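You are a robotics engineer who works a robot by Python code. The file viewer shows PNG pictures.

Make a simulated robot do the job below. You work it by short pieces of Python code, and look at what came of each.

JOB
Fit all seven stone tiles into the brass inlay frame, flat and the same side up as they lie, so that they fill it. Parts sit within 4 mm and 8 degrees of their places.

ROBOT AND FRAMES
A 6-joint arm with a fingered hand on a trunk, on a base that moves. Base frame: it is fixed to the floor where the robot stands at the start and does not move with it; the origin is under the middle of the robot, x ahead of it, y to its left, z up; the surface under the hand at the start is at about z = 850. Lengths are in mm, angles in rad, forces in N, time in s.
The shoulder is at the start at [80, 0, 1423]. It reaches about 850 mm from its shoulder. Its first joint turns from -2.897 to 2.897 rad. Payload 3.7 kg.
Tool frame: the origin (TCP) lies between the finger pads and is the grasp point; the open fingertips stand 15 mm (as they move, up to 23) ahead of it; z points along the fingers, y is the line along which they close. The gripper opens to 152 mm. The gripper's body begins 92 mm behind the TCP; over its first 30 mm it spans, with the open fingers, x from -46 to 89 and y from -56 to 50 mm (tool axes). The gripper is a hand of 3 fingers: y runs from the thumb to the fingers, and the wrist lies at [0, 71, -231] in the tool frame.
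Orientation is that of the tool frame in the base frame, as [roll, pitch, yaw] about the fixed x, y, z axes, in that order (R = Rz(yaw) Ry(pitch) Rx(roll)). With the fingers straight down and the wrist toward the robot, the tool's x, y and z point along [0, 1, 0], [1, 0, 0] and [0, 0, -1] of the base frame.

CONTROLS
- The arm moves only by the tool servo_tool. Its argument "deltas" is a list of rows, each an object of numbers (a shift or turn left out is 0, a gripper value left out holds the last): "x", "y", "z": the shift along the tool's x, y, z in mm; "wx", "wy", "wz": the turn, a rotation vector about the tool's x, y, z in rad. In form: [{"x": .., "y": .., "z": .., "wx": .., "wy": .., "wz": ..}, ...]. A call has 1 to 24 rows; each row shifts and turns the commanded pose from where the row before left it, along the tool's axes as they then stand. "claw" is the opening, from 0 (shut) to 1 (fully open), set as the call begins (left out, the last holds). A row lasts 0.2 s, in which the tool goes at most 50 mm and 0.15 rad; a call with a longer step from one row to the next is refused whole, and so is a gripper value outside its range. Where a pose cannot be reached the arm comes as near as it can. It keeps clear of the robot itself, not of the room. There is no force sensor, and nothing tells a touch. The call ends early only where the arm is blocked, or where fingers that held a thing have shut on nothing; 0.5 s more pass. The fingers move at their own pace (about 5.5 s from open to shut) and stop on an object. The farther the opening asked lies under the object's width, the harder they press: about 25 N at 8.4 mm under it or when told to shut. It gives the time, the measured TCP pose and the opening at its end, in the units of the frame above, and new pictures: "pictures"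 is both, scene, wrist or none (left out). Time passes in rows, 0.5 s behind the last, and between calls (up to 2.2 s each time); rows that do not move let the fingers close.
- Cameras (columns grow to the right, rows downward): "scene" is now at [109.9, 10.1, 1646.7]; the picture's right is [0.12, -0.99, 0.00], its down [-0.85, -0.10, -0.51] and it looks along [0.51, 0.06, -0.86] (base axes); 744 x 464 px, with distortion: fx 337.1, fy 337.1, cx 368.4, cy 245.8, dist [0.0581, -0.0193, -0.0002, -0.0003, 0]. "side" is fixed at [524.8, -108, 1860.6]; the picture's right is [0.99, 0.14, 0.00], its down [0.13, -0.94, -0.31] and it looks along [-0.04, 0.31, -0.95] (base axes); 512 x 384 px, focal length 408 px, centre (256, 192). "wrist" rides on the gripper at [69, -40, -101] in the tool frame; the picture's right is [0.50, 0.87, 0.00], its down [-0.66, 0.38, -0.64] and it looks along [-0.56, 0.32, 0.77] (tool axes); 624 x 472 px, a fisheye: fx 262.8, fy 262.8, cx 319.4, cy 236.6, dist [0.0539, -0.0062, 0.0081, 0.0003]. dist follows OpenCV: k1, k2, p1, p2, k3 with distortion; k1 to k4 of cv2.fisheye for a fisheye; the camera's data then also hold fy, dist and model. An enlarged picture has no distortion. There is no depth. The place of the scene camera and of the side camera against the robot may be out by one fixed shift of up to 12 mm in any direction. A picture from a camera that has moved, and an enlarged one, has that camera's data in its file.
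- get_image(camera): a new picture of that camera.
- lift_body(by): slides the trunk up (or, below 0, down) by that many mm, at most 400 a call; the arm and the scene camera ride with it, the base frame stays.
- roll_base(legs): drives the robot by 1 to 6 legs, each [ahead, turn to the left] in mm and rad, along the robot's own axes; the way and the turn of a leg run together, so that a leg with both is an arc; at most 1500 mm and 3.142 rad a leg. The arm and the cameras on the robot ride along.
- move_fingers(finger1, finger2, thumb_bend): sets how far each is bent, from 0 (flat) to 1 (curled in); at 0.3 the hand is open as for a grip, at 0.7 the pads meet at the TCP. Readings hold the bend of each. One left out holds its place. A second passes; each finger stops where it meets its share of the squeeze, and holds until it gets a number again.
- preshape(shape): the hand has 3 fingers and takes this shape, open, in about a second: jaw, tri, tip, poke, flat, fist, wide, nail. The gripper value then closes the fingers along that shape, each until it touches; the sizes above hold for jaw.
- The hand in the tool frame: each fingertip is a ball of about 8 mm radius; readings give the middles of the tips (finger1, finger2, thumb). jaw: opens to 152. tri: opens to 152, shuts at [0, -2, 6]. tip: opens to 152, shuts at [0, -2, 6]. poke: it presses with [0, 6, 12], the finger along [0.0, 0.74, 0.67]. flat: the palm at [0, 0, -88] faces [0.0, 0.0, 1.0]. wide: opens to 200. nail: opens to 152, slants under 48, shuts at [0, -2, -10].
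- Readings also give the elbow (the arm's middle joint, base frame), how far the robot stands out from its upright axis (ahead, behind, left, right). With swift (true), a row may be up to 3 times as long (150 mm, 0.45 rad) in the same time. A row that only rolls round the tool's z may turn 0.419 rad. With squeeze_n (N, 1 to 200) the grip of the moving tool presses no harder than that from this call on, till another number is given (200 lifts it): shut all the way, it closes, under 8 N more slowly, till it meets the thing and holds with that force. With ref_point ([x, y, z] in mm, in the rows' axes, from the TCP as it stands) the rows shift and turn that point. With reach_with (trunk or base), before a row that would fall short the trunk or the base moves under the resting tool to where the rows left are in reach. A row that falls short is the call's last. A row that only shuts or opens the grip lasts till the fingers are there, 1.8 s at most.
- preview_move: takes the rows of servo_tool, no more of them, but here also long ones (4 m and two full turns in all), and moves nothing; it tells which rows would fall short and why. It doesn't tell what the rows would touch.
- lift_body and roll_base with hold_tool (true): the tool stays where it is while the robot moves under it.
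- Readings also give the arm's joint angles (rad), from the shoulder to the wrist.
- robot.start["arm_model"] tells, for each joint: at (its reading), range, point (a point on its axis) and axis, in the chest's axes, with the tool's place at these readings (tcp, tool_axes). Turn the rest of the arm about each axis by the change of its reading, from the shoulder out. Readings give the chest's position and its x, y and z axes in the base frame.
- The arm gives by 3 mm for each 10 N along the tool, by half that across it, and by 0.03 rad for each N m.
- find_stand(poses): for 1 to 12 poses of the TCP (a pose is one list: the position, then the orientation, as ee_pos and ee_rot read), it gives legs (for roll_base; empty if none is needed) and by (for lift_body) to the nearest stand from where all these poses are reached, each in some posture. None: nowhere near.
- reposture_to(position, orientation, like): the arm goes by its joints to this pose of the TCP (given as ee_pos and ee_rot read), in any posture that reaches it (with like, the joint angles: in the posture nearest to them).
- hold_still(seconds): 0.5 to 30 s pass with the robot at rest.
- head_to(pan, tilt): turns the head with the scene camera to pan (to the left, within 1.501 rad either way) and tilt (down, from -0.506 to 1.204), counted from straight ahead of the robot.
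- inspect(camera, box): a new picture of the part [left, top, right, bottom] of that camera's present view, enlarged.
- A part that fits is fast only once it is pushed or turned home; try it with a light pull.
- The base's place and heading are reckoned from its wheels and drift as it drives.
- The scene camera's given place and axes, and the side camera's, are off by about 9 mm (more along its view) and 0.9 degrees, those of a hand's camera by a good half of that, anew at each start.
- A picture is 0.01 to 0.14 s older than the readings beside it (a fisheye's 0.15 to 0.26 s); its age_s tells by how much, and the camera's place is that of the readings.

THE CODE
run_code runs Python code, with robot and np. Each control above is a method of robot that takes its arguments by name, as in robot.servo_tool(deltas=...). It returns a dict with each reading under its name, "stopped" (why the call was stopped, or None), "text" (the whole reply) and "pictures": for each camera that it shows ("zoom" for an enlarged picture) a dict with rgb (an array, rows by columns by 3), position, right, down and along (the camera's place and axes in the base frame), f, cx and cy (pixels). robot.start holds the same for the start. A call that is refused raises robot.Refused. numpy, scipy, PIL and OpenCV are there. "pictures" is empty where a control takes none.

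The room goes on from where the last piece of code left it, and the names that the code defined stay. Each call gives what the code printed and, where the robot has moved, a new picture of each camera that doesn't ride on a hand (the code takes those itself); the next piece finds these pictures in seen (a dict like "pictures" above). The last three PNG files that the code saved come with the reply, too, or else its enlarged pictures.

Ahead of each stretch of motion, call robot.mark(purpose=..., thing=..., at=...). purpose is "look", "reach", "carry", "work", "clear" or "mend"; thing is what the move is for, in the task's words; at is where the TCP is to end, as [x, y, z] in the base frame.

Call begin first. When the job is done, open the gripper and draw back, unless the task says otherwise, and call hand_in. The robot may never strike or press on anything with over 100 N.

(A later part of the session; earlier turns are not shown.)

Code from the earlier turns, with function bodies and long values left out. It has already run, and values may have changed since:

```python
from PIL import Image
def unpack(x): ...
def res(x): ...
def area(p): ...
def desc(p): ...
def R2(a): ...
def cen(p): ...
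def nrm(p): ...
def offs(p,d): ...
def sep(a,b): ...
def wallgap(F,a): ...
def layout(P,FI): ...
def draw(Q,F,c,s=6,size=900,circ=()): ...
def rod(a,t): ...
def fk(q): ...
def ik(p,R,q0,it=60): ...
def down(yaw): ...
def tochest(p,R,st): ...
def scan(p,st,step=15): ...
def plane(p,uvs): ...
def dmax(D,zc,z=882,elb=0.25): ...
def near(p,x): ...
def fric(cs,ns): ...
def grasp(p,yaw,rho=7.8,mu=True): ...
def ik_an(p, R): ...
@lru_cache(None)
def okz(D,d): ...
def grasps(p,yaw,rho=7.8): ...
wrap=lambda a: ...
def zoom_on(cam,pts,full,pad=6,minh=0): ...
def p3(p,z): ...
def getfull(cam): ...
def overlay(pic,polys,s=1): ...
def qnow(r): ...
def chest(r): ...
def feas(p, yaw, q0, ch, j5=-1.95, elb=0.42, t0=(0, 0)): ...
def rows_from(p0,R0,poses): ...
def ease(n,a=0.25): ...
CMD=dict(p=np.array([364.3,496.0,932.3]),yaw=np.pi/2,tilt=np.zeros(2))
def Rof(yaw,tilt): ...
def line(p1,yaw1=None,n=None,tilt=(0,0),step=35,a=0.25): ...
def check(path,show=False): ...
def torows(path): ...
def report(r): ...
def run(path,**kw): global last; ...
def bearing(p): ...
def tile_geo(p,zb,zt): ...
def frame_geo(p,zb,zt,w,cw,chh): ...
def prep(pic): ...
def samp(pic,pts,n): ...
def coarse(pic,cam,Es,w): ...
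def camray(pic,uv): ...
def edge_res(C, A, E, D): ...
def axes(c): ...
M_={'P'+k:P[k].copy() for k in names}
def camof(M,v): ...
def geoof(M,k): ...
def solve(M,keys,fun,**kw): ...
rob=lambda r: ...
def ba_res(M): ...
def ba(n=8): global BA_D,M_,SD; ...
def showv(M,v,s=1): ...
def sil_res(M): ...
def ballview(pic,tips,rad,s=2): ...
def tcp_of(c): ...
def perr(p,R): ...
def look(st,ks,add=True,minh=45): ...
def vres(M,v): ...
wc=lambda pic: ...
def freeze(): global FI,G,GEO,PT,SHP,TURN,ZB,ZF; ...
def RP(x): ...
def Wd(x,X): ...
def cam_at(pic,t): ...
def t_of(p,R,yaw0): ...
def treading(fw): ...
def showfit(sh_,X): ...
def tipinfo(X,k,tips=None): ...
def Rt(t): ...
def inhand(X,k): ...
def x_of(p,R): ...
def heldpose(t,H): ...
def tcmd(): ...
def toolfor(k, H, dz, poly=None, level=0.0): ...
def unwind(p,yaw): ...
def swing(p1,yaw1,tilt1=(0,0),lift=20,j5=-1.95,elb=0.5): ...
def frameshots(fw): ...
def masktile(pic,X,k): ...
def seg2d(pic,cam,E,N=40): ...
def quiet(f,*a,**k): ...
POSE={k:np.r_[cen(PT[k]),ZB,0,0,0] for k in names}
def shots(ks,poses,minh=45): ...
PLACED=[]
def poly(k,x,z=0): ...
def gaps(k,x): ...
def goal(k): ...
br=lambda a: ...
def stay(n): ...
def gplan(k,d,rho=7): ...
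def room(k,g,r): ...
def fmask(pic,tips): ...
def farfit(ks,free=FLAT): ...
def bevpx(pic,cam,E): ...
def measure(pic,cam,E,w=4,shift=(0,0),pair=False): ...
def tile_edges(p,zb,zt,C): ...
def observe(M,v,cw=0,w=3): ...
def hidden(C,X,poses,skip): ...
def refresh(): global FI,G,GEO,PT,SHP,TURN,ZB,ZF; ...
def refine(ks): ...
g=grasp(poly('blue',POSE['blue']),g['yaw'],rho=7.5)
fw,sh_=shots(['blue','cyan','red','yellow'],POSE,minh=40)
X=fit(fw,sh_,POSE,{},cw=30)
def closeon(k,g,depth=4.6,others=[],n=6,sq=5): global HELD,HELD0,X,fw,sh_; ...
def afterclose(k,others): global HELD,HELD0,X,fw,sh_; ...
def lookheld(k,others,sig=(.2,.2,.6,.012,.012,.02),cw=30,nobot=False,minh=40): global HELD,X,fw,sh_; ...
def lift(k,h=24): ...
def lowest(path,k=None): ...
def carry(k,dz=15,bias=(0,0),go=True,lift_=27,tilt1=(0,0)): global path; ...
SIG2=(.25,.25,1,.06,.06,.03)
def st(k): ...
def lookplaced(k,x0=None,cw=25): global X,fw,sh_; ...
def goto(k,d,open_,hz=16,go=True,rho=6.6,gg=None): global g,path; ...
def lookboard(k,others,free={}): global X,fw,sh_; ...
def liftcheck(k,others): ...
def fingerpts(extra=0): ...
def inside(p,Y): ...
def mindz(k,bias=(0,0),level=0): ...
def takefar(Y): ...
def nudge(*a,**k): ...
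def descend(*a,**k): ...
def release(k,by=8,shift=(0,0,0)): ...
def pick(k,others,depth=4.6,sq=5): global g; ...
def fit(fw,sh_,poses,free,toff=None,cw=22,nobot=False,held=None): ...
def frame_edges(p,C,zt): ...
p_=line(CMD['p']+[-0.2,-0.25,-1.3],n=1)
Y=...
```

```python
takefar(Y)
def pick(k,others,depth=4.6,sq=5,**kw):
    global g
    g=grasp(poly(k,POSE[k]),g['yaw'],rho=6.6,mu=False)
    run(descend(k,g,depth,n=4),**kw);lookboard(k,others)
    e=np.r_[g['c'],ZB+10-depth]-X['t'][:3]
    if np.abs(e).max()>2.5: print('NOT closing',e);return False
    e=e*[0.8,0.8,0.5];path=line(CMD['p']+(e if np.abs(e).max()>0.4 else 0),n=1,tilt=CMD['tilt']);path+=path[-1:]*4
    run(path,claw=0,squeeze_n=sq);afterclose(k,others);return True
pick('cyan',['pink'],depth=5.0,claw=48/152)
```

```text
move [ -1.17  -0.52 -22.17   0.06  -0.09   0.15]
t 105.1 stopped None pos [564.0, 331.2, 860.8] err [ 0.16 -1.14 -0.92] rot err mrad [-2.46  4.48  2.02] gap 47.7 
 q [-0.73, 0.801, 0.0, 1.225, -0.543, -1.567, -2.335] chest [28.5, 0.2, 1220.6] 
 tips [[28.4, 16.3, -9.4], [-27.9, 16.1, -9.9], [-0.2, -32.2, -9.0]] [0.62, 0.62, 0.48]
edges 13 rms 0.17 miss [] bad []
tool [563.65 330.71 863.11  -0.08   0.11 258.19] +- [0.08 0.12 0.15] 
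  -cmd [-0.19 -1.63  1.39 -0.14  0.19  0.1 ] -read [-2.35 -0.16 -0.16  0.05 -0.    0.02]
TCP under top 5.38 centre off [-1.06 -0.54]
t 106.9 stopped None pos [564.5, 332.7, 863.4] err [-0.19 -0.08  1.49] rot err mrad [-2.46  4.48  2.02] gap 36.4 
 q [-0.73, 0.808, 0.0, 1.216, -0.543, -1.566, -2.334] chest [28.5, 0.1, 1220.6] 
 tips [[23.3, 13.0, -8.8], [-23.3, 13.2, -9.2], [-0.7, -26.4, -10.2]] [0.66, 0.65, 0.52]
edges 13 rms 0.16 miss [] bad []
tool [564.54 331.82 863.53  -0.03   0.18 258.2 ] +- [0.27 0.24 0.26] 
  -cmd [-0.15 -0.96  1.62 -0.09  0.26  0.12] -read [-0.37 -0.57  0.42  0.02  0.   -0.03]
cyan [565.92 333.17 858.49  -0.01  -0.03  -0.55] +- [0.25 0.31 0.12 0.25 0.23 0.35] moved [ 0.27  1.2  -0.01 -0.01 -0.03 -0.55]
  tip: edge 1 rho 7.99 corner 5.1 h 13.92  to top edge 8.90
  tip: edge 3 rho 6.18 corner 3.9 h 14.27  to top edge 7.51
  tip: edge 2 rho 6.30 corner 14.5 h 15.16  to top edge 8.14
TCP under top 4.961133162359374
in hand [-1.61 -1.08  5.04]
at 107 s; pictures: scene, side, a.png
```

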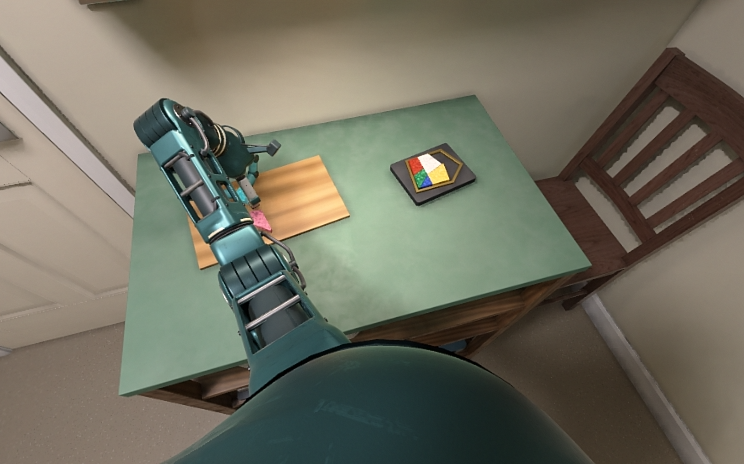

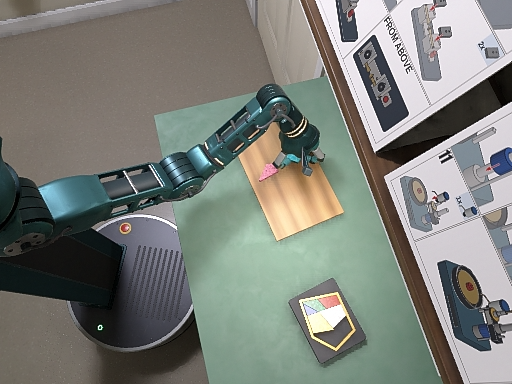

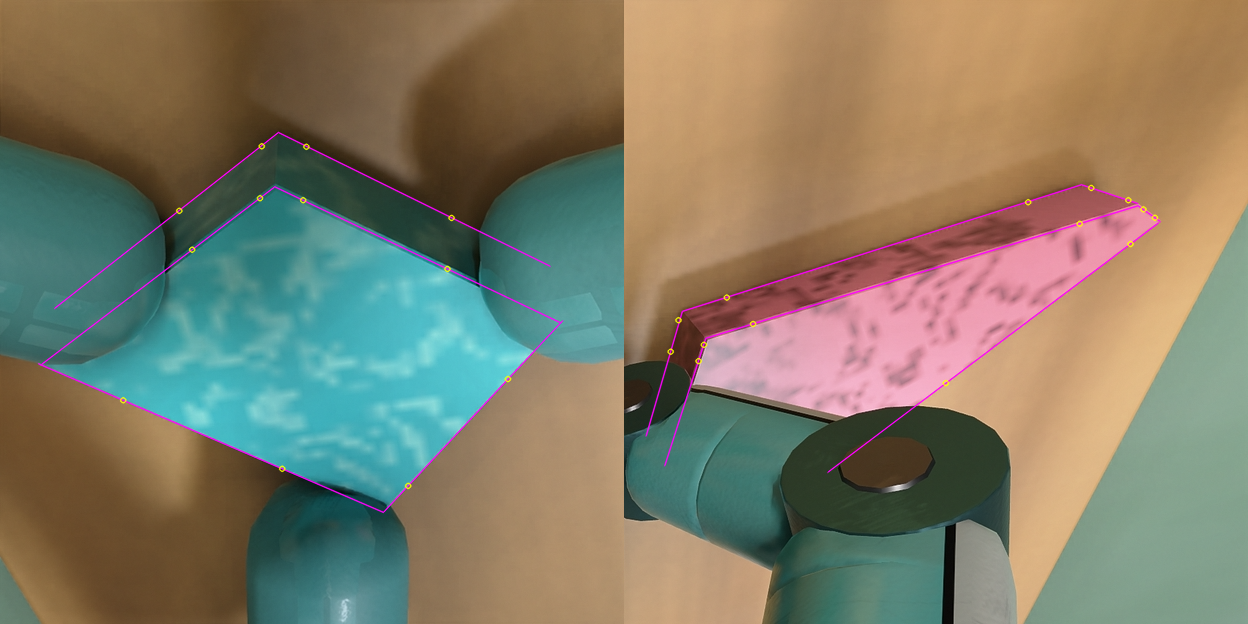

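```python
import inspect as _i
ok=liftcheck('cyan',['pink']);print(ok)
if ok:
    TOFF=np.array([1.5,-0.5,0,0,0,0])
    if carry('cyan',dz=17,bias=(0.5,-0.2),lift_=32):
        lookheld('cyan',PLACED+['frame'],sig=SIG2,cw=40); st('cyan'); mindz('cyan')
```

```text
t 108.0 stopped None pos [566.7, 332.1, 886.3] err [ 2.01 -0.68  0.39] rot err mrad [-1.42  2.95  2.02] gap 36.4 
 q [-0.728, 0.834, 0.0, 1.255, -0.543, -1.62, -2.368] chest [28.6, 0.3, 1220.6] 
 tips [[23.3, 13.0, -8.8], [-23.3, 13.2, -9.2], [-0.7, -26.4, -10.2]] [0.66, 0.65, 0.52]
edges 13 rms 0.18 miss [] bad []
tool [565.48 330.88 883.78  -0.     0.02 258.16] +- [0.28 0.25 0.47] 
  -cmd [ 0.79 -1.9  -2.14 -0.    0.02  0.07] -read [-0.66 -0.   -2.67  0.06 -0.06 -0.03]
cyan [566.85 332.25 878.66  -0.02  -0.33  -0.61] +- [0.3  0.32 0.53 0.39 0.4  0.36] moved [-0.07  0.42 -2.74  0.02 -0.19 -0.04]
in hand [-1.63 -1.06  5.11] change since grip [-0.02  0.02  0.07] [0.14 0.01 0.01]
True
rows 39
min [  -0.72    0.85    0.5    -0.7    -1.95   -2.34    0.   1020.97 1117.84  887.24    0.  ] 
max [   0.24    1.24    1.24    0.65   -1.4     2.01    0.01 1144.5  1155.17  918.36   28.16]
lowest [882. 888. 895. 900. 904. 907. 909. 910. 910. 910. 909. 908. 907. 906. 905. 905. 903. 901. 900. 899. 899. 899. 900. 900. 901. 902. 903. 904. 905. 905. 905.
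 905. 903. 901. 898. 894. 888. 883. 881.]
depth max 731.0 xy [(567, 330), (604, 290), (643, 238), (688, 191), (725, 153), (742, 115), (737, 72), (722, 23), (719, -26), (725, -72)]
every row is in reach
t 116.7 stopped None pos [727.5, -84.1, 886.7] err [ 0.54 -0.39 -0.54] rot err mrad [0.67 3.33 3.63] gap 35.8 
 q [0.237, 1.175, 0.0, 0.517, 0.628, -1.386, 2.0] chest [28.6, -0.1, 1220.6] 
 tips [[22.0, 13.6, -9.4], [-22.7, 13.6, -9.8], [-0.3, -25.2, -10.2]] [0.66, 0.65, 0.52]
edges 36 rms 0.72 miss [] bad [('yellow', 'mid', 0, [0.32, 0.26])]
tool [729.67 -85.68 887.89  -0.24   0.03 -39.37] +- [0.11 0.09 0.19] 
  -cmd [ 2.71 -1.96  0.65 -0.24  0.03  0.14] -read [ 2.34 -1.59 -1.41 -0.22 -0.12  0.  ]
cyan [728.93 -83.92 882.81  -1.47   0.4   62.64] +- [0.24 0.11 0.3  0.39 0.36 0.35] moved [-0.2  -0.05 -0.   -1.66  0.44  0.81]
in hand [-1.69 -0.91  5.07] change since grip [-0.08  0.17  0.03] [-1.38  0.55 -0.74]
green shift [0.44 0.12] 0.28
blue shift [0.2  0.29] -0.06
yellow shift [ 0.36 -0.02] -0.48
red shift [-0.42 -0.05] 0.02
white shift [ 0.23 -0.11] -0.1
gaps cyan wall3 [-1.84 -1.37]  wall4 [-1.35 -0.8 ]  yellow 1.83  white 2.95 | bottom over floor [16.8 17.1 16.3 15.7] | off place [ 2.26 -0.46] 0.9
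gaps green wall0 [0.28 0.52]  wall1 [0.59 0.64]  blue 0.36  yellow 0.19  red -0.08  white -0.03 | bottom over floor [0. 0. 0. 0. 0.] | off place [-0.1   0.08] 0.36
gaps blue wall1 [0.62 0.63]  green 0.36  yellow -0.18  white 0.88 | bottom over floor [0. 0. 0.] | off place [-0.03  0.13] 0.11
gaps yellow wall1 [0.11 0.45]  green 0.19  blue -0.18  white 0.24 | bottom over floor [0. 0. 0. 0.] | off place [-0.53  0.58] -0.43
gaps red wall0 [0.17 0.31]  wall4 [1.21 1.22]  green -0.08  white 0.05 | bottom over floor [0. 0. 0. 0.] | off place [-0.76 -0.  ] 0.22
gaps white wall4 [0.85 0.87]  green -0.03  blue 0.88  yellow 0.24  red 0.05 | bottom over floor [0. 0. 0. 0.] | off place [-0.62  0.59] -0.04
TCP over tops 11.56
least height of the tile, by finger [-1.02  4.93 -1.02]
at 117 s; pictures: scene, side, a.png
```

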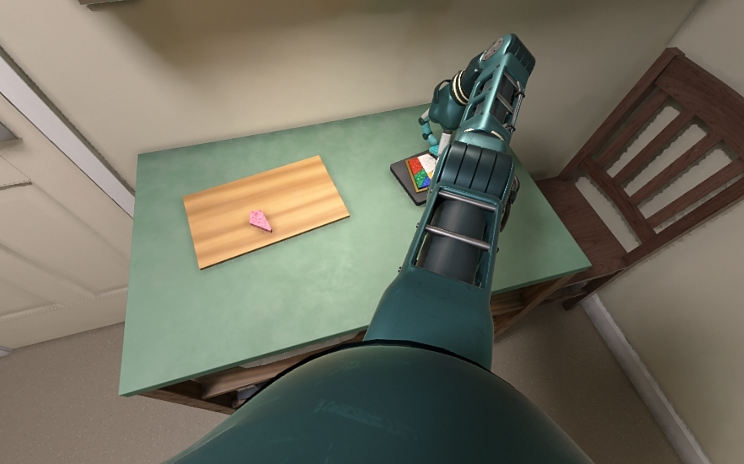

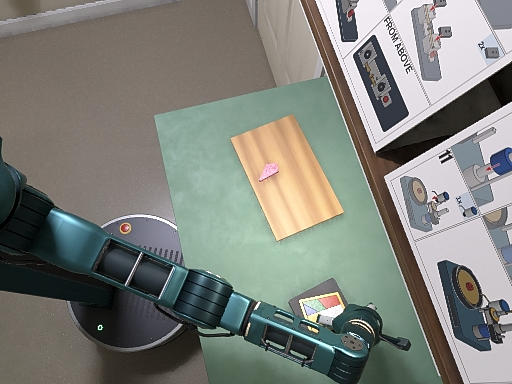

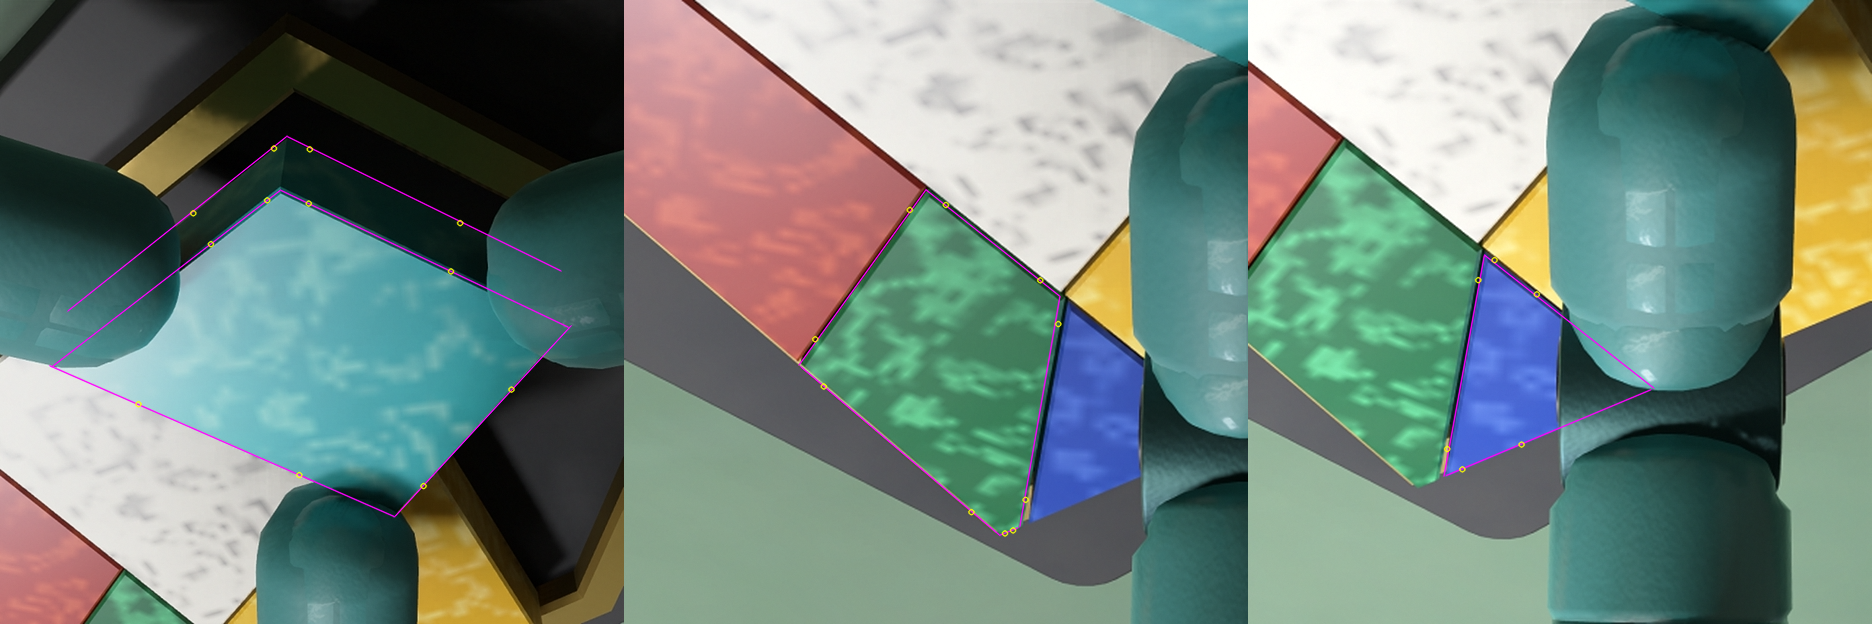

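```python
TOFF=np.array([2.3,-1.6,-1.4,0,0,0])
lookheld('cyan',PLACED+['frame'],sig=SIG2,cw=30); st('cyan'); mindz('cyan')
Image.fromarray(showfit(sh_[3:6],X)).save('b.png');Image.fromarray(showfit(sh_[6:],X)).save('c.png')
print(SIG2,M_['L'],ZF)
```

```text
edges 36 rms 0.69 miss [] bad []
tool [729.66 -85.69 887.89  -0.24   0.01 -39.39] +- [0.11 0.09 0.19] 
  -cmd [ 2.7  -1.97  0.66 -0.24  0.01  0.13] -read [ 2.33 -1.6  -1.41 -0.22 -0.14 -0.01]
cyan [728.93 -83.97 882.88  -1.47   0.4   62.7 ] +- [0.24 0.11 0.3  0.39 0.36 0.34] moved [-0.07 -0.03 -0.01 -0.15 -0.09  0.1 ]
in hand [-1.66 -0.88  5.01] change since grip [-0.05  0.2  -0.03] [-1.4   0.54 -0.81]
gaps cyan wall3 [-1.89 -1.39]  wall4 [-1.33 -0.75]  yellow 1.79  white 2.94 | bottom over floor [16.8 17.2 16.4 15.8] | off place [ 2.26 -0.52] 0.96
gaps green wall0 [0.29 0.55]  wall1 [0.63 0.68]  blue 0.35  yellow 0.20  red -0.08  white -0.04 | bottom over floor [0. 0. 0. 0. 0.] | off place [-0.05  0.08] 0.39
gaps blue wall1 [0.66 0.66]  green 0.35  yellow -0.22  white 0.86 | bottom over floor [0. 0. 0.] | off place [0.01 0.13] 0.1
gaps yellow wall1 [0.13 0.53]  green 0.20  blue -0.22  white 0.18 | bottom over floor [0. 0. 0. 0.] | off place [-0.48  0.59] -0.52
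gaps red wall0 [0.18 0.32]  wall4 [1.16 1.17]  green -0.08  white 0.04 | bottom over floor [0. 0. 0. 0.] | off place [-0.71  0.  ] 0.22
gaps white wall4 [0.84 0.86]  green -0.04  blue 0.86  yellow 0.18  red 0.04 | bottom over floor [0. 0. 0. 0.] | off place [-0.6   0.58] -0.04
TCP over tops 11.57
least height of the tile, by finger [-0.96  4.99 -0.96]
(0.25, 0.25, 1, 0.06, 0.06, 0.03) [858.51 868.49 865.19 870.38   5.78   0.83   1.25] 866.3263433426506
at 117 s; pictures: a.png, b.png, c.png
```

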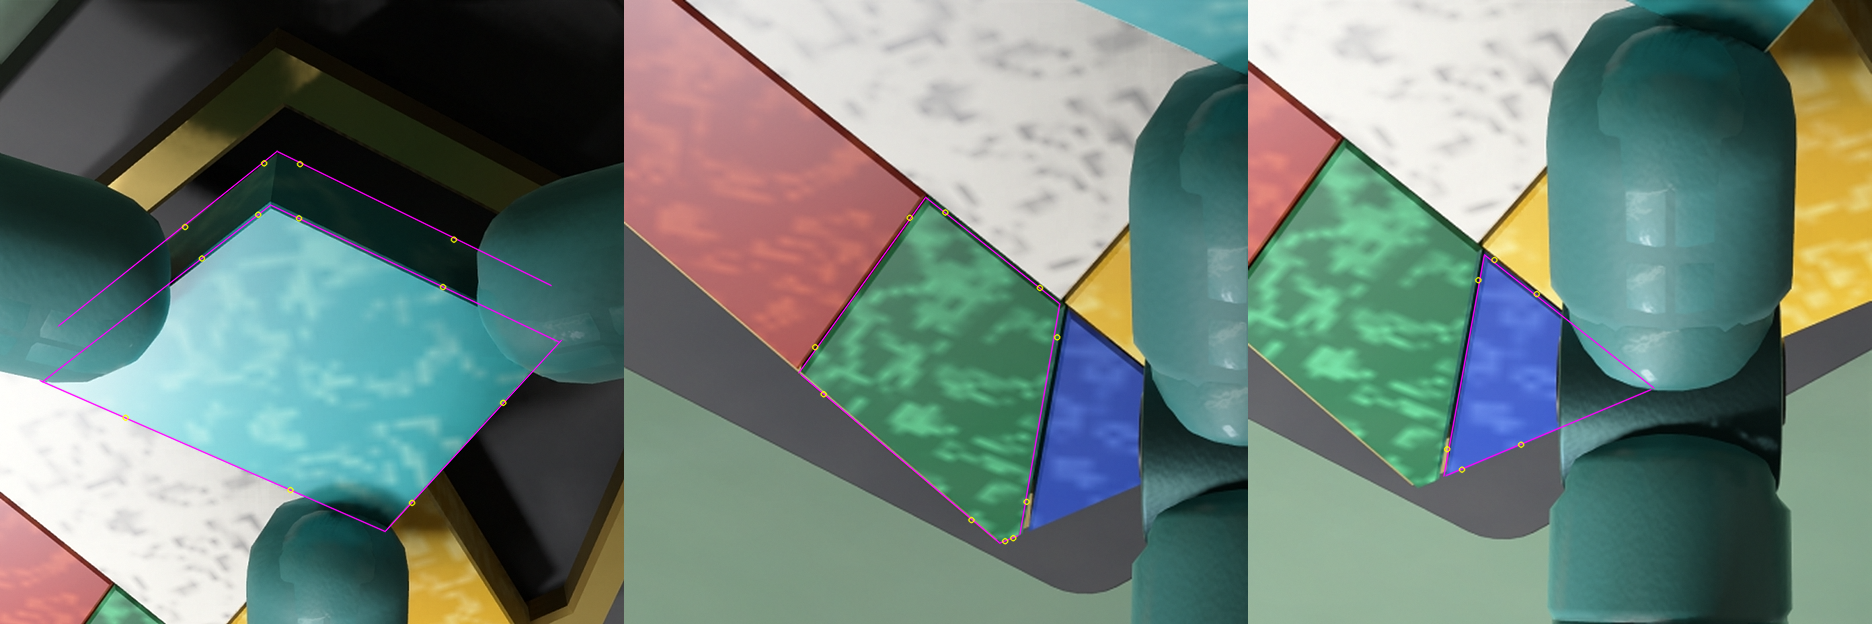

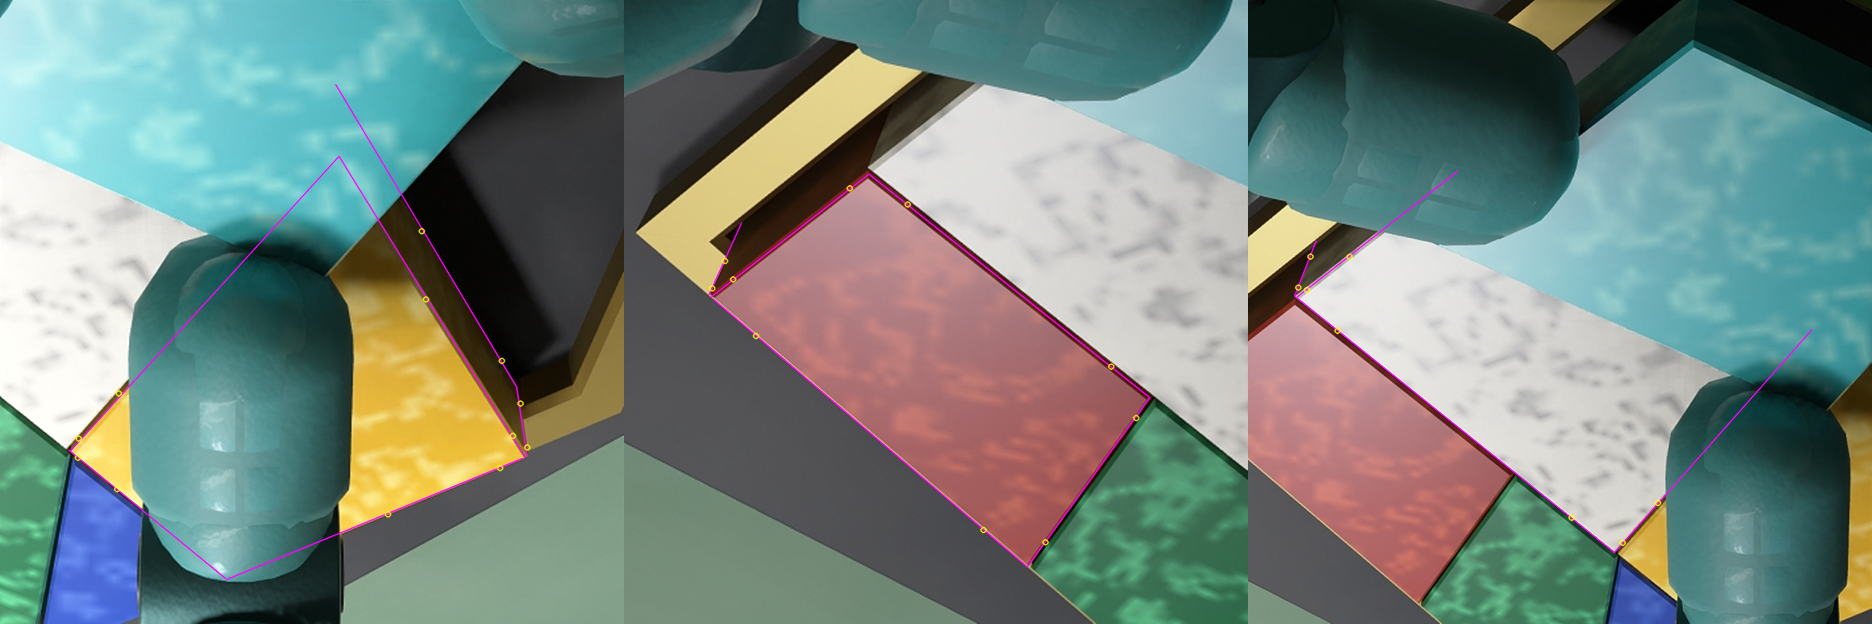

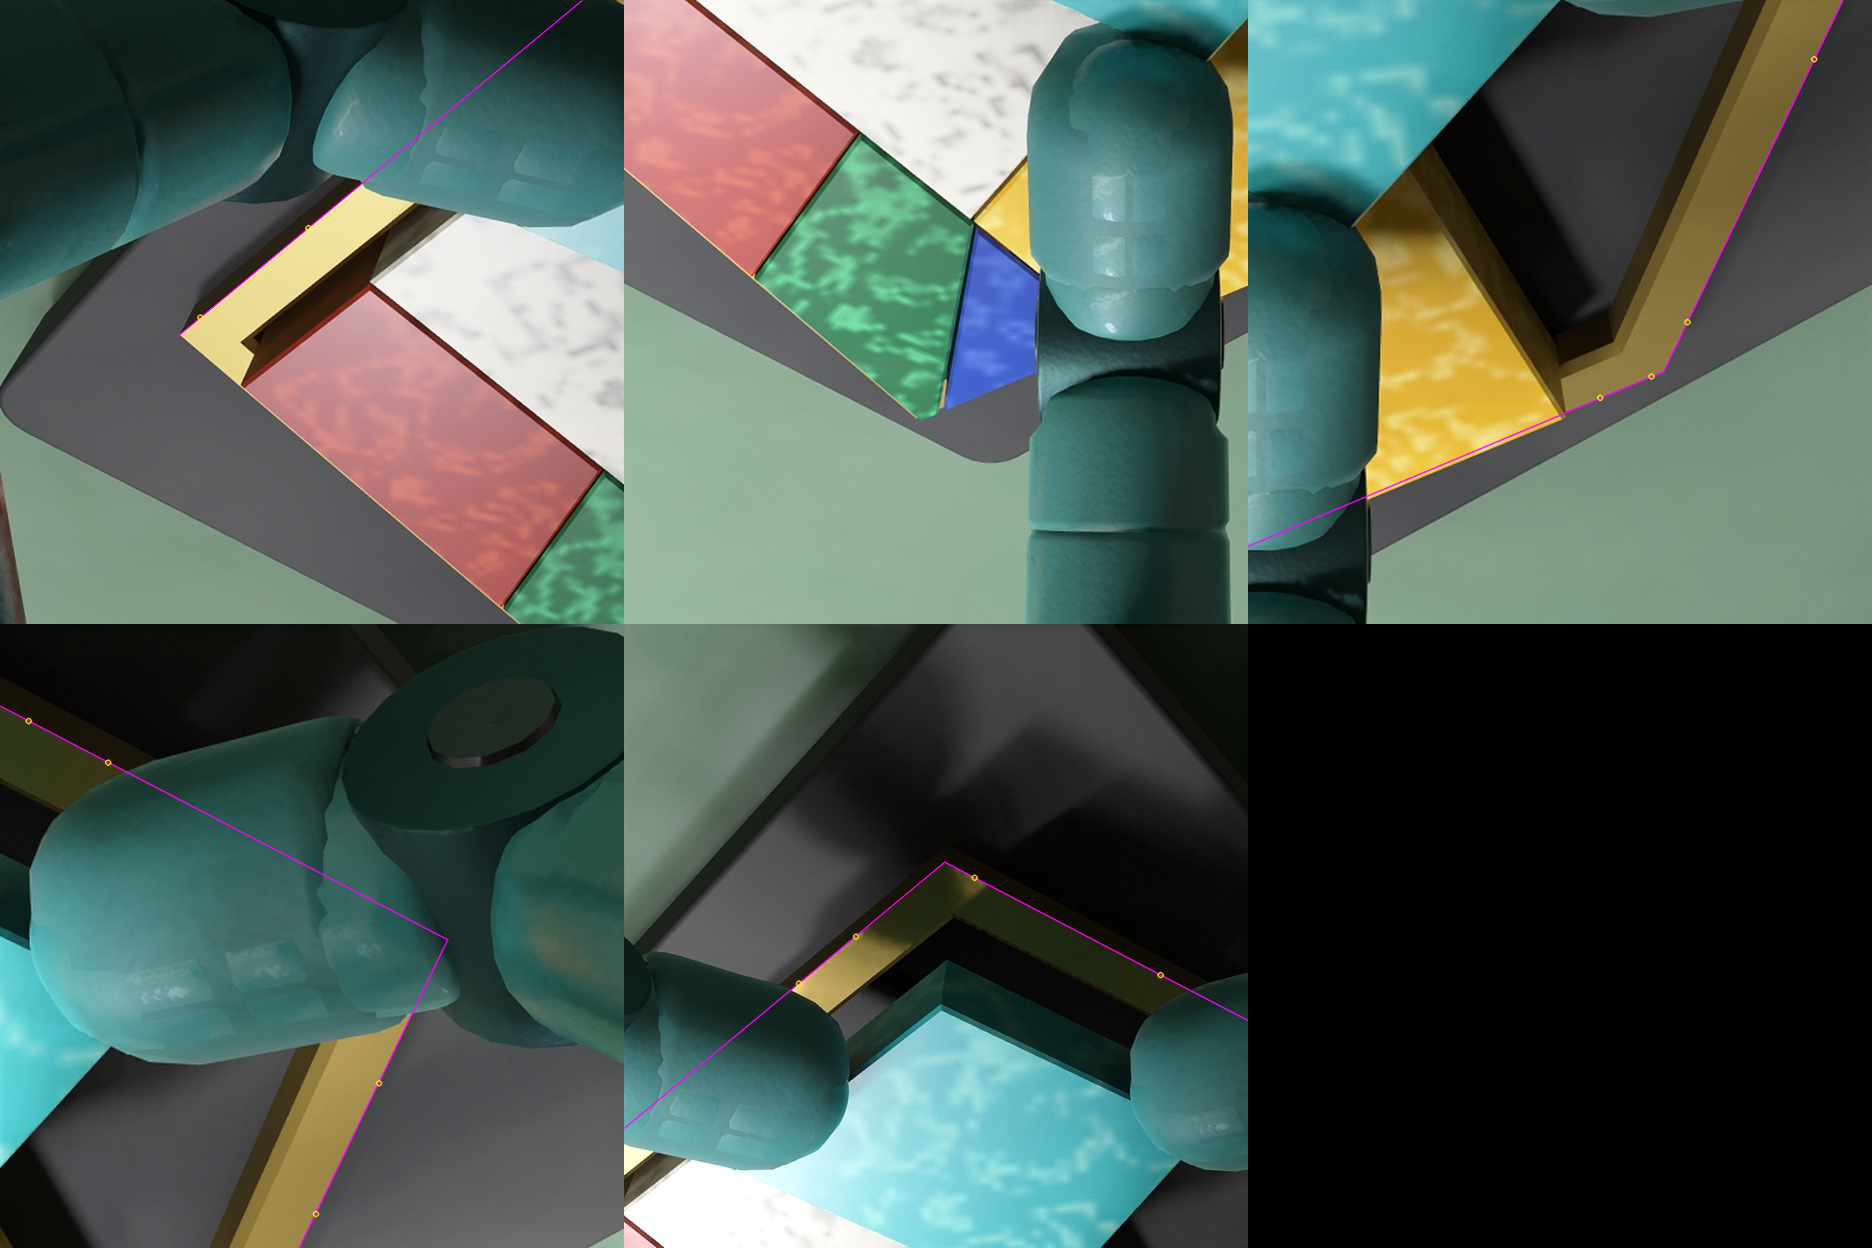

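```python
run(nudge('cyan',7.5,bias=(0.6,-0.1,0),level=0.5))
lookheld('cyan',PLACED+['frame'],sig=SIG2,cw=30); st('cyan'); mindz('cyan')
```

```text
move [-1.7   0.34 -9.07] -0.96 [ 0.73 -0.2 ]
t 118.2 stopped None pos [727.3, -84.1, 877.5] err [ 2.04 -0.73 -0.67] rot err mrad [-2.61  5.27  7.33] gap 35.9 
 q [0.239, 1.161, 0.0, 0.511, 0.635, -1.365, 1.998] chest [28.6, -0.1, 1220.6] 
 tips [[22.0, 13.6, -9.4], [-22.6, 14.3, -9.3], [-0.3, -25.2, -10.2]] [0.66, 0.65, 0.52]
edges 36 rms 0.62 miss [] bad []
tool [728.77 -85.28 879.04   0.36  -0.06 -40.12] +- [0.11 0.07 0.17] 
  -cmd [ 3.52 -1.9   0.87 -0.37  0.14  0.35] -read [ 1.26 -0.46  0.06 -0.09 -0.25 -0.04]
cyan [728.08 -83.5  873.93  -0.94  -0.02  61.92] +- [0.24 0.1  0.29 0.38 0.36 0.34] moved [-0.02 -0.02 -0.1  -0.11 -0.47 -0.06]
in hand [-1.66 -0.88  5.11] change since grip [-0.05  0.2   0.07] [-1.22  0.87 -0.76]
gaps cyan wall3 [-0.66 -0.6 ]  wall4 [-0.7  -0.57]  yellow 1.54  white 2.46 | bottom over floor [7.7 8.  7.6 7.1] | off place [ 1.4  -0.04] 0.18
gaps green wall0 [0.31 0.65]  wall1 [0.61 0.66]  blue 0.27  yellow 0.08  red -0.18  white -0.14 | bottom over floor [0. 0. 0. 0. 0.] | off place [-0.02  0.06] 0.52
gaps blue wall1 [0.56 0.6 ]  green 0.27  yellow -0.06  white 0.79 | bottom over floor [0. 0. 0.] | off place [-0.11  0.2 ] 0.17
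gaps yellow wall1 [0.28 0.5 ]  green 0.08  blue -0.06  white 0.11 | bottom over floor [0. 0. 0. 0.] | off place [-0.44  0.66] -0.26
gaps red wall0 [0.15 0.4 ]  wall4 [1.2  1.24]  green -0.18  white -0.09 | bottom over floor [0. 0. 0. 0.] | off place [-0.76 -0.03] 0.37
gaps white wall4 [0.88 0.95]  green -0.14  blue 0.79  yellow 0.11  red -0.09 | bottom over floor [0. 0. 0. 0.] | off place [-0.72  0.65] 0.06
TCP over tops 2.71
least height of the tile, by finger [-1.06  4.89 -1.06]
at 118 s; pictures: scene, side, a.png
```

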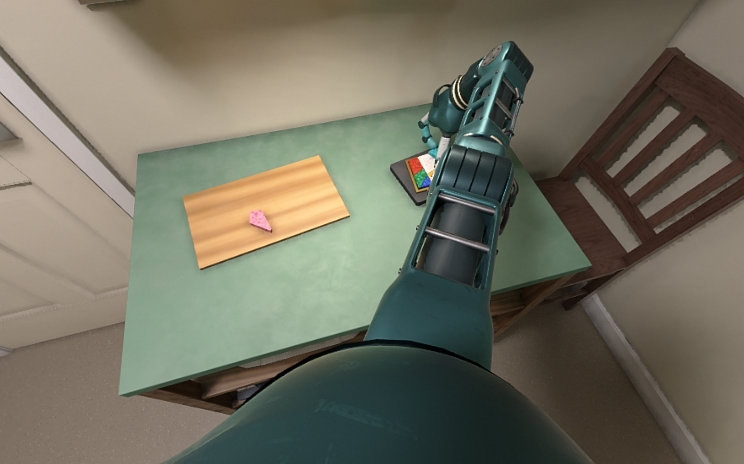

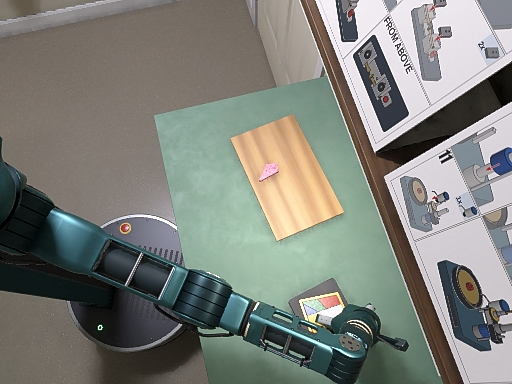

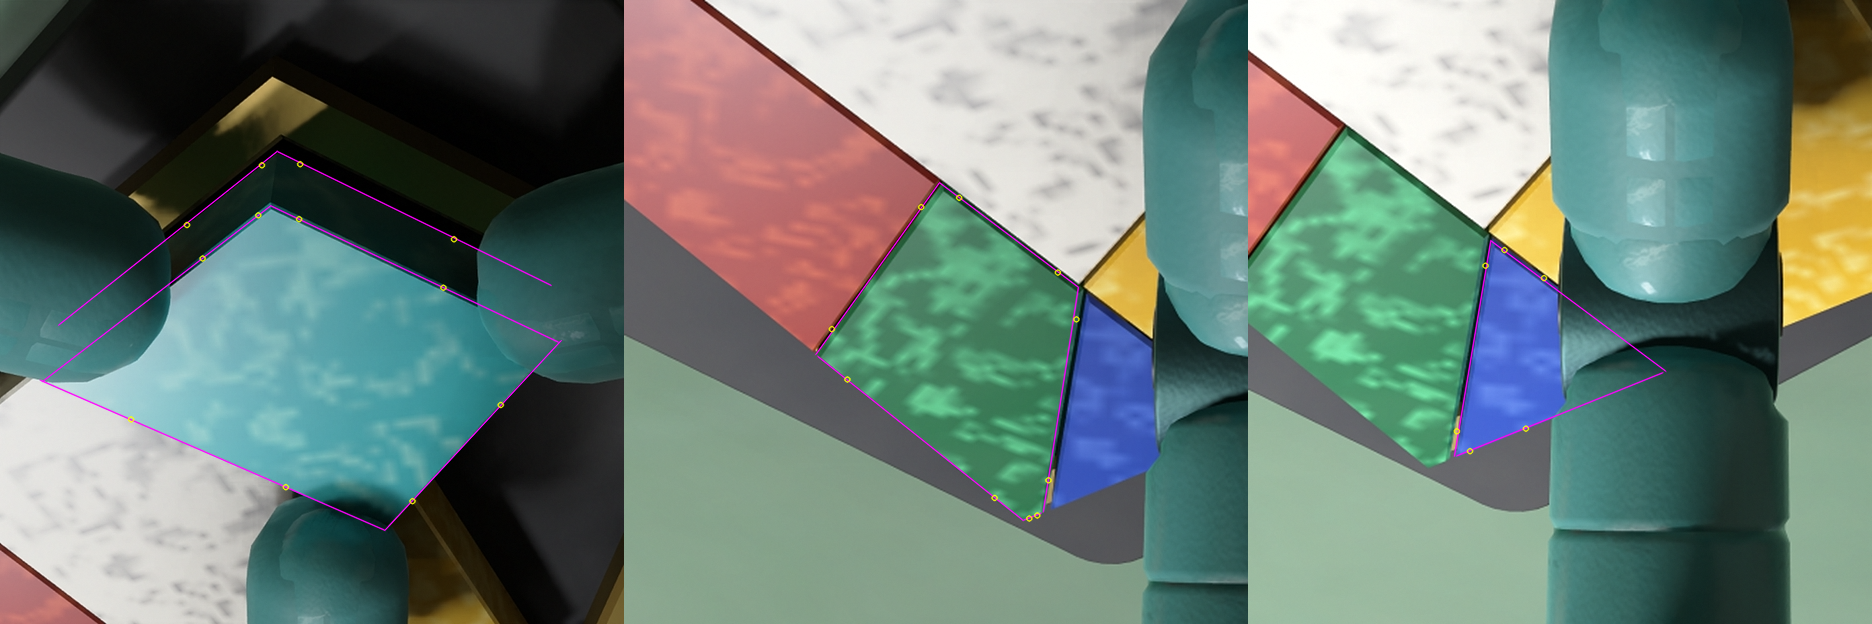

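```python
TOFF=np.array([1.3,-0.5,0,0,0,0])
run(nudge('cyan',5.3,bias=(-0.7,0.25,0),level=0))
lookheld('cyan',PLACED+['frame'],sig=SIG2,cw=30); st('cyan'); mindz('cyan')
```

```text
move [-2.11  0.29 -2.31] -0.18 [0. 0.]
t 119.3 stopped None pos [724.1, -83.5, 876.6] err [ 0.95 -0.41  0.74] rot err mrad [-4.87 -2.02 -0.62] gap 36.2 
 q [0.239, 1.117, 0.0, 0.597, 0.632, -1.389, 2.028] chest [28.5, -0.1, 1220.6] 
 tips [[22.0, 13.6, -9.4], [-22.6, 13.7, -10.1], [-0.3, -25.2, -10.2]] [0.66, 0.65, 0.52]
edges 37 rms 0.64 miss [] bad []
tool [726.43 -85.   876.93   0.41  -0.57 -40.61] +- [0.11 0.07 0.17] 
  -cmd [ 3.28 -1.91  1.08 -0.32 -0.38  0.04] -read [ 1.82 -0.72 -0.48 -0.08 -0.27 -0.05]
cyan [725.8  -83.19 871.97  -0.38  -0.4   61.45] +- [0.24 0.1  0.29 0.38 0.36 0.34] moved [-0.05 -0.03  0.11  0.47  0.03  0.  ]
in hand [-1.67 -0.9   4.97] change since grip [-0.06  0.18 -0.07] [-0.91  0.44 -0.79]
blue shift [-0.15 -0.03] 0.09
gaps cyan wall3 [1.27 1.48]  wall4 [1.04 1.19]  yellow 0.41  white 0.58 | bottom over floor [5.5 5.8 5.8 5.5] | off place [-0.88  0.26] -0.29
gaps green wall0 [0.26 0.63]  wall1 [0.51 0.55]  blue 0.33  yellow 0.11  red -0.14  white -0.19 | bottom over floor [0. 0. 0. 0. 0.] | off place [-0.13  0.06] 0.57
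gaps blue wall1 [0.38 0.46]  green 0.33  yellow -0.06  white 0.86 | bottom over floor [0. 0. 0.] | off place [-0.26  0.17] 0.26
gaps yellow wall1 [0.23 0.44]  green 0.11  blue -0.06  white 0.13 | bottom over floor [0. 0. 0. 0.] | off place [-0.49  0.66] -0.25
gaps red wall0 [0.1  0.38]  wall4 [1.21 1.26]  green -0.14  white -0.17 | bottom over floor [0. 0. 0. 0.] | off place [-0.8 -0. ] 0.39
gaps white wall4 [0.95 1.01]  green -0.19  blue 0.86  yellow 0.13  red -0.17 | bottom over floor [0. 0. 0. 0.] | off place [-0.84  0.72] 0.06
TCP over tops 0.61
least height of the tile, by finger [-0.92  5.03 -0.92]
at 119 s; pictures: scene, side, a.png
```

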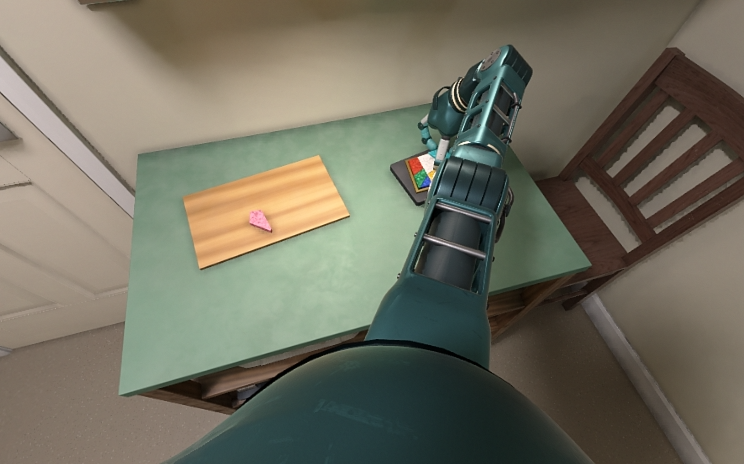

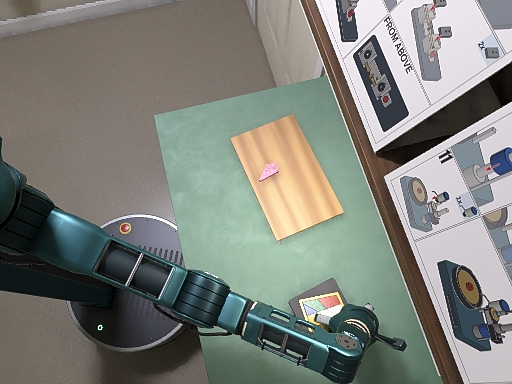

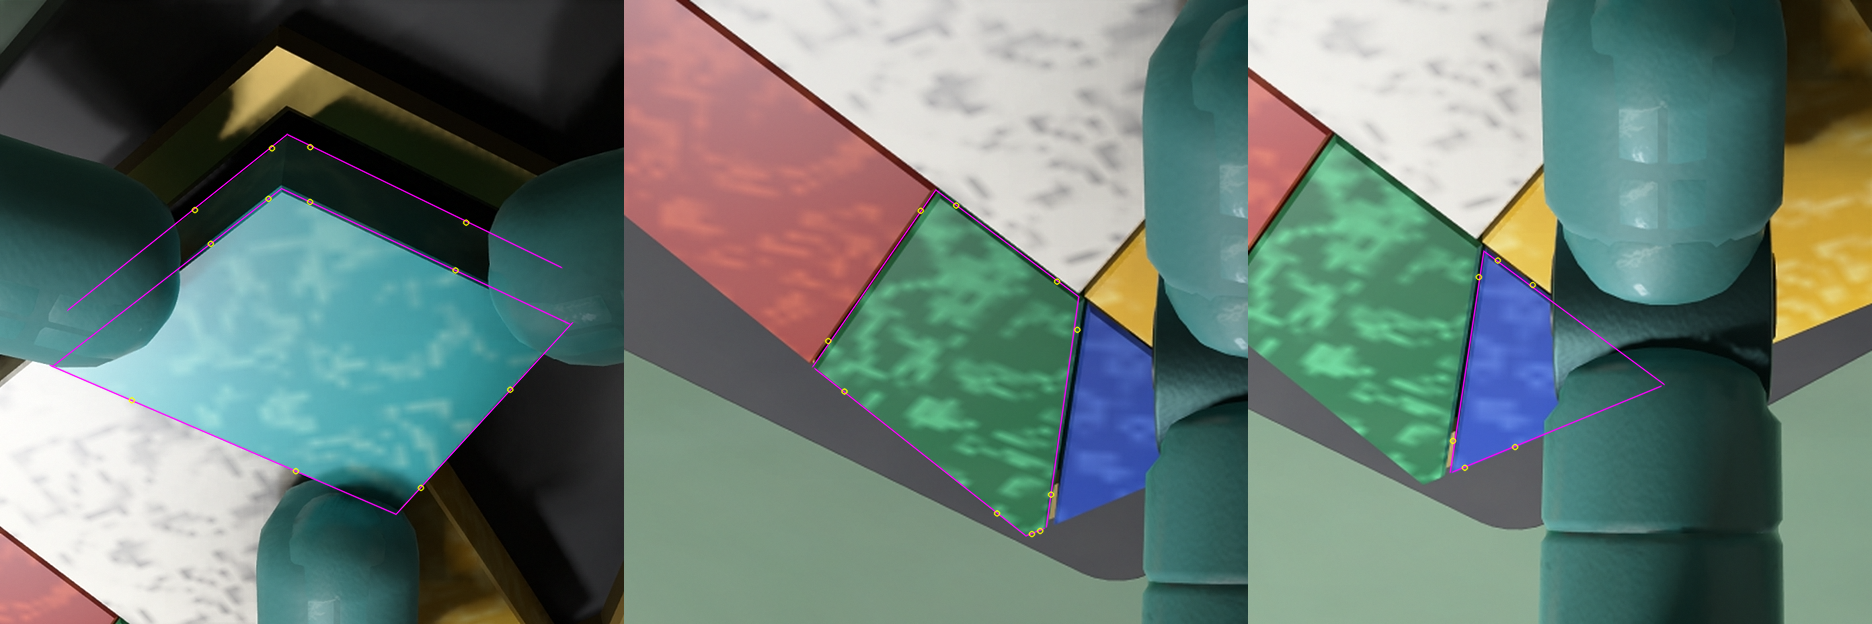

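```python
release('cyan',by=8)
```

```text
t 120.2 stopped None pos [724.3, -83.4, 876.9] err [ 1.15 -0.31  1.04] rot err mrad [-4.66 -4.84 -0.62] gap 45.8 
 q [0.239, 1.119, 0.0, 0.597, 0.632, -1.388, 2.028] chest [28.5, -0.1, 1220.6] 
 tips [[26.1, 14.8, -8.7], [-26.0, 15.5, -9.8], [-0.1, -29.9, -11.6]] [0.63, 0.63, 0.49]
edges 38 rms 0.57 miss [] bad [('green', 'mid', 1, [0.03, 0.36])]
tool [726.75 -84.64 877.3    0.42  -0.58 -40.53] +- [0.09 0.06 0.16] 
  -cmd [ 3.6  -1.55  1.44 -0.32 -0.38  0.12] -read [ 1.98 -0.49 -0.28 -0.08 -0.24  0.04]
cyan [725.76 -83.42 866.93  -0.02  -0.57  61.35] +- [0.38 0.11 0.44 0.43 0.53 0.37] moved [-0.03 -0.22  0.6  -0.02 -0.57 -0.09]
free:gaps cyan wall3 [1.14 1.39]  wall4 [1.15 1.35]  yellow 0.24  white 0.68 | bottom over floor [0.4 0.6 0.8 0.6] | off place [-0.91  0.04] -0.39
gaps green wall0 [0.19 0.61]  wall1 [0.4  0.44]  blue 0.23  yellow 0.24  red -0.09  white -0.22 | bottom over floor [0. 0. 0. 0. 0.] | off place [-0.25  0.08] 0.64
gaps blue wall1 [0.37 0.42]  green 0.23  yellow 0.10  white 0.91 | bottom over floor [0. 0. 0.] | off place [-0.32  0.22] 0.21
gaps yellow wall1 [0.11 0.2 ]  green 0.24  blue 0.10  white 0.38  cyan -0.01 | bottom over floor [0. 0. 0. 0.] | off place [-0.63  0.56] -0.06
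gaps red wall0 [-0.01  0.31]  wall4 [1.22 1.3 ]  green -0.09  white -0.21 | bottom over floor [0. 0. 0. 0.] | off place [-0.87  0.07] 0.45
gaps white wall4 [0.91 1.01]  green -0.22  blue 0.91  yellow 0.38  red -0.21  cyan 0.36 | bottom over floor [0. 0. 0. 0.] | off place [-0.89  0.85] 0.12
gaps cyan wall3 [1.6  1.82]  wall4 [1.59 1.75]  yellow -0.01  white 0.36 | bottom over floor [0. 0. 0. 0.] | off place [-1.43  0.1 ] -0.32
at 120 s; pictures: scene, side, a.png
```

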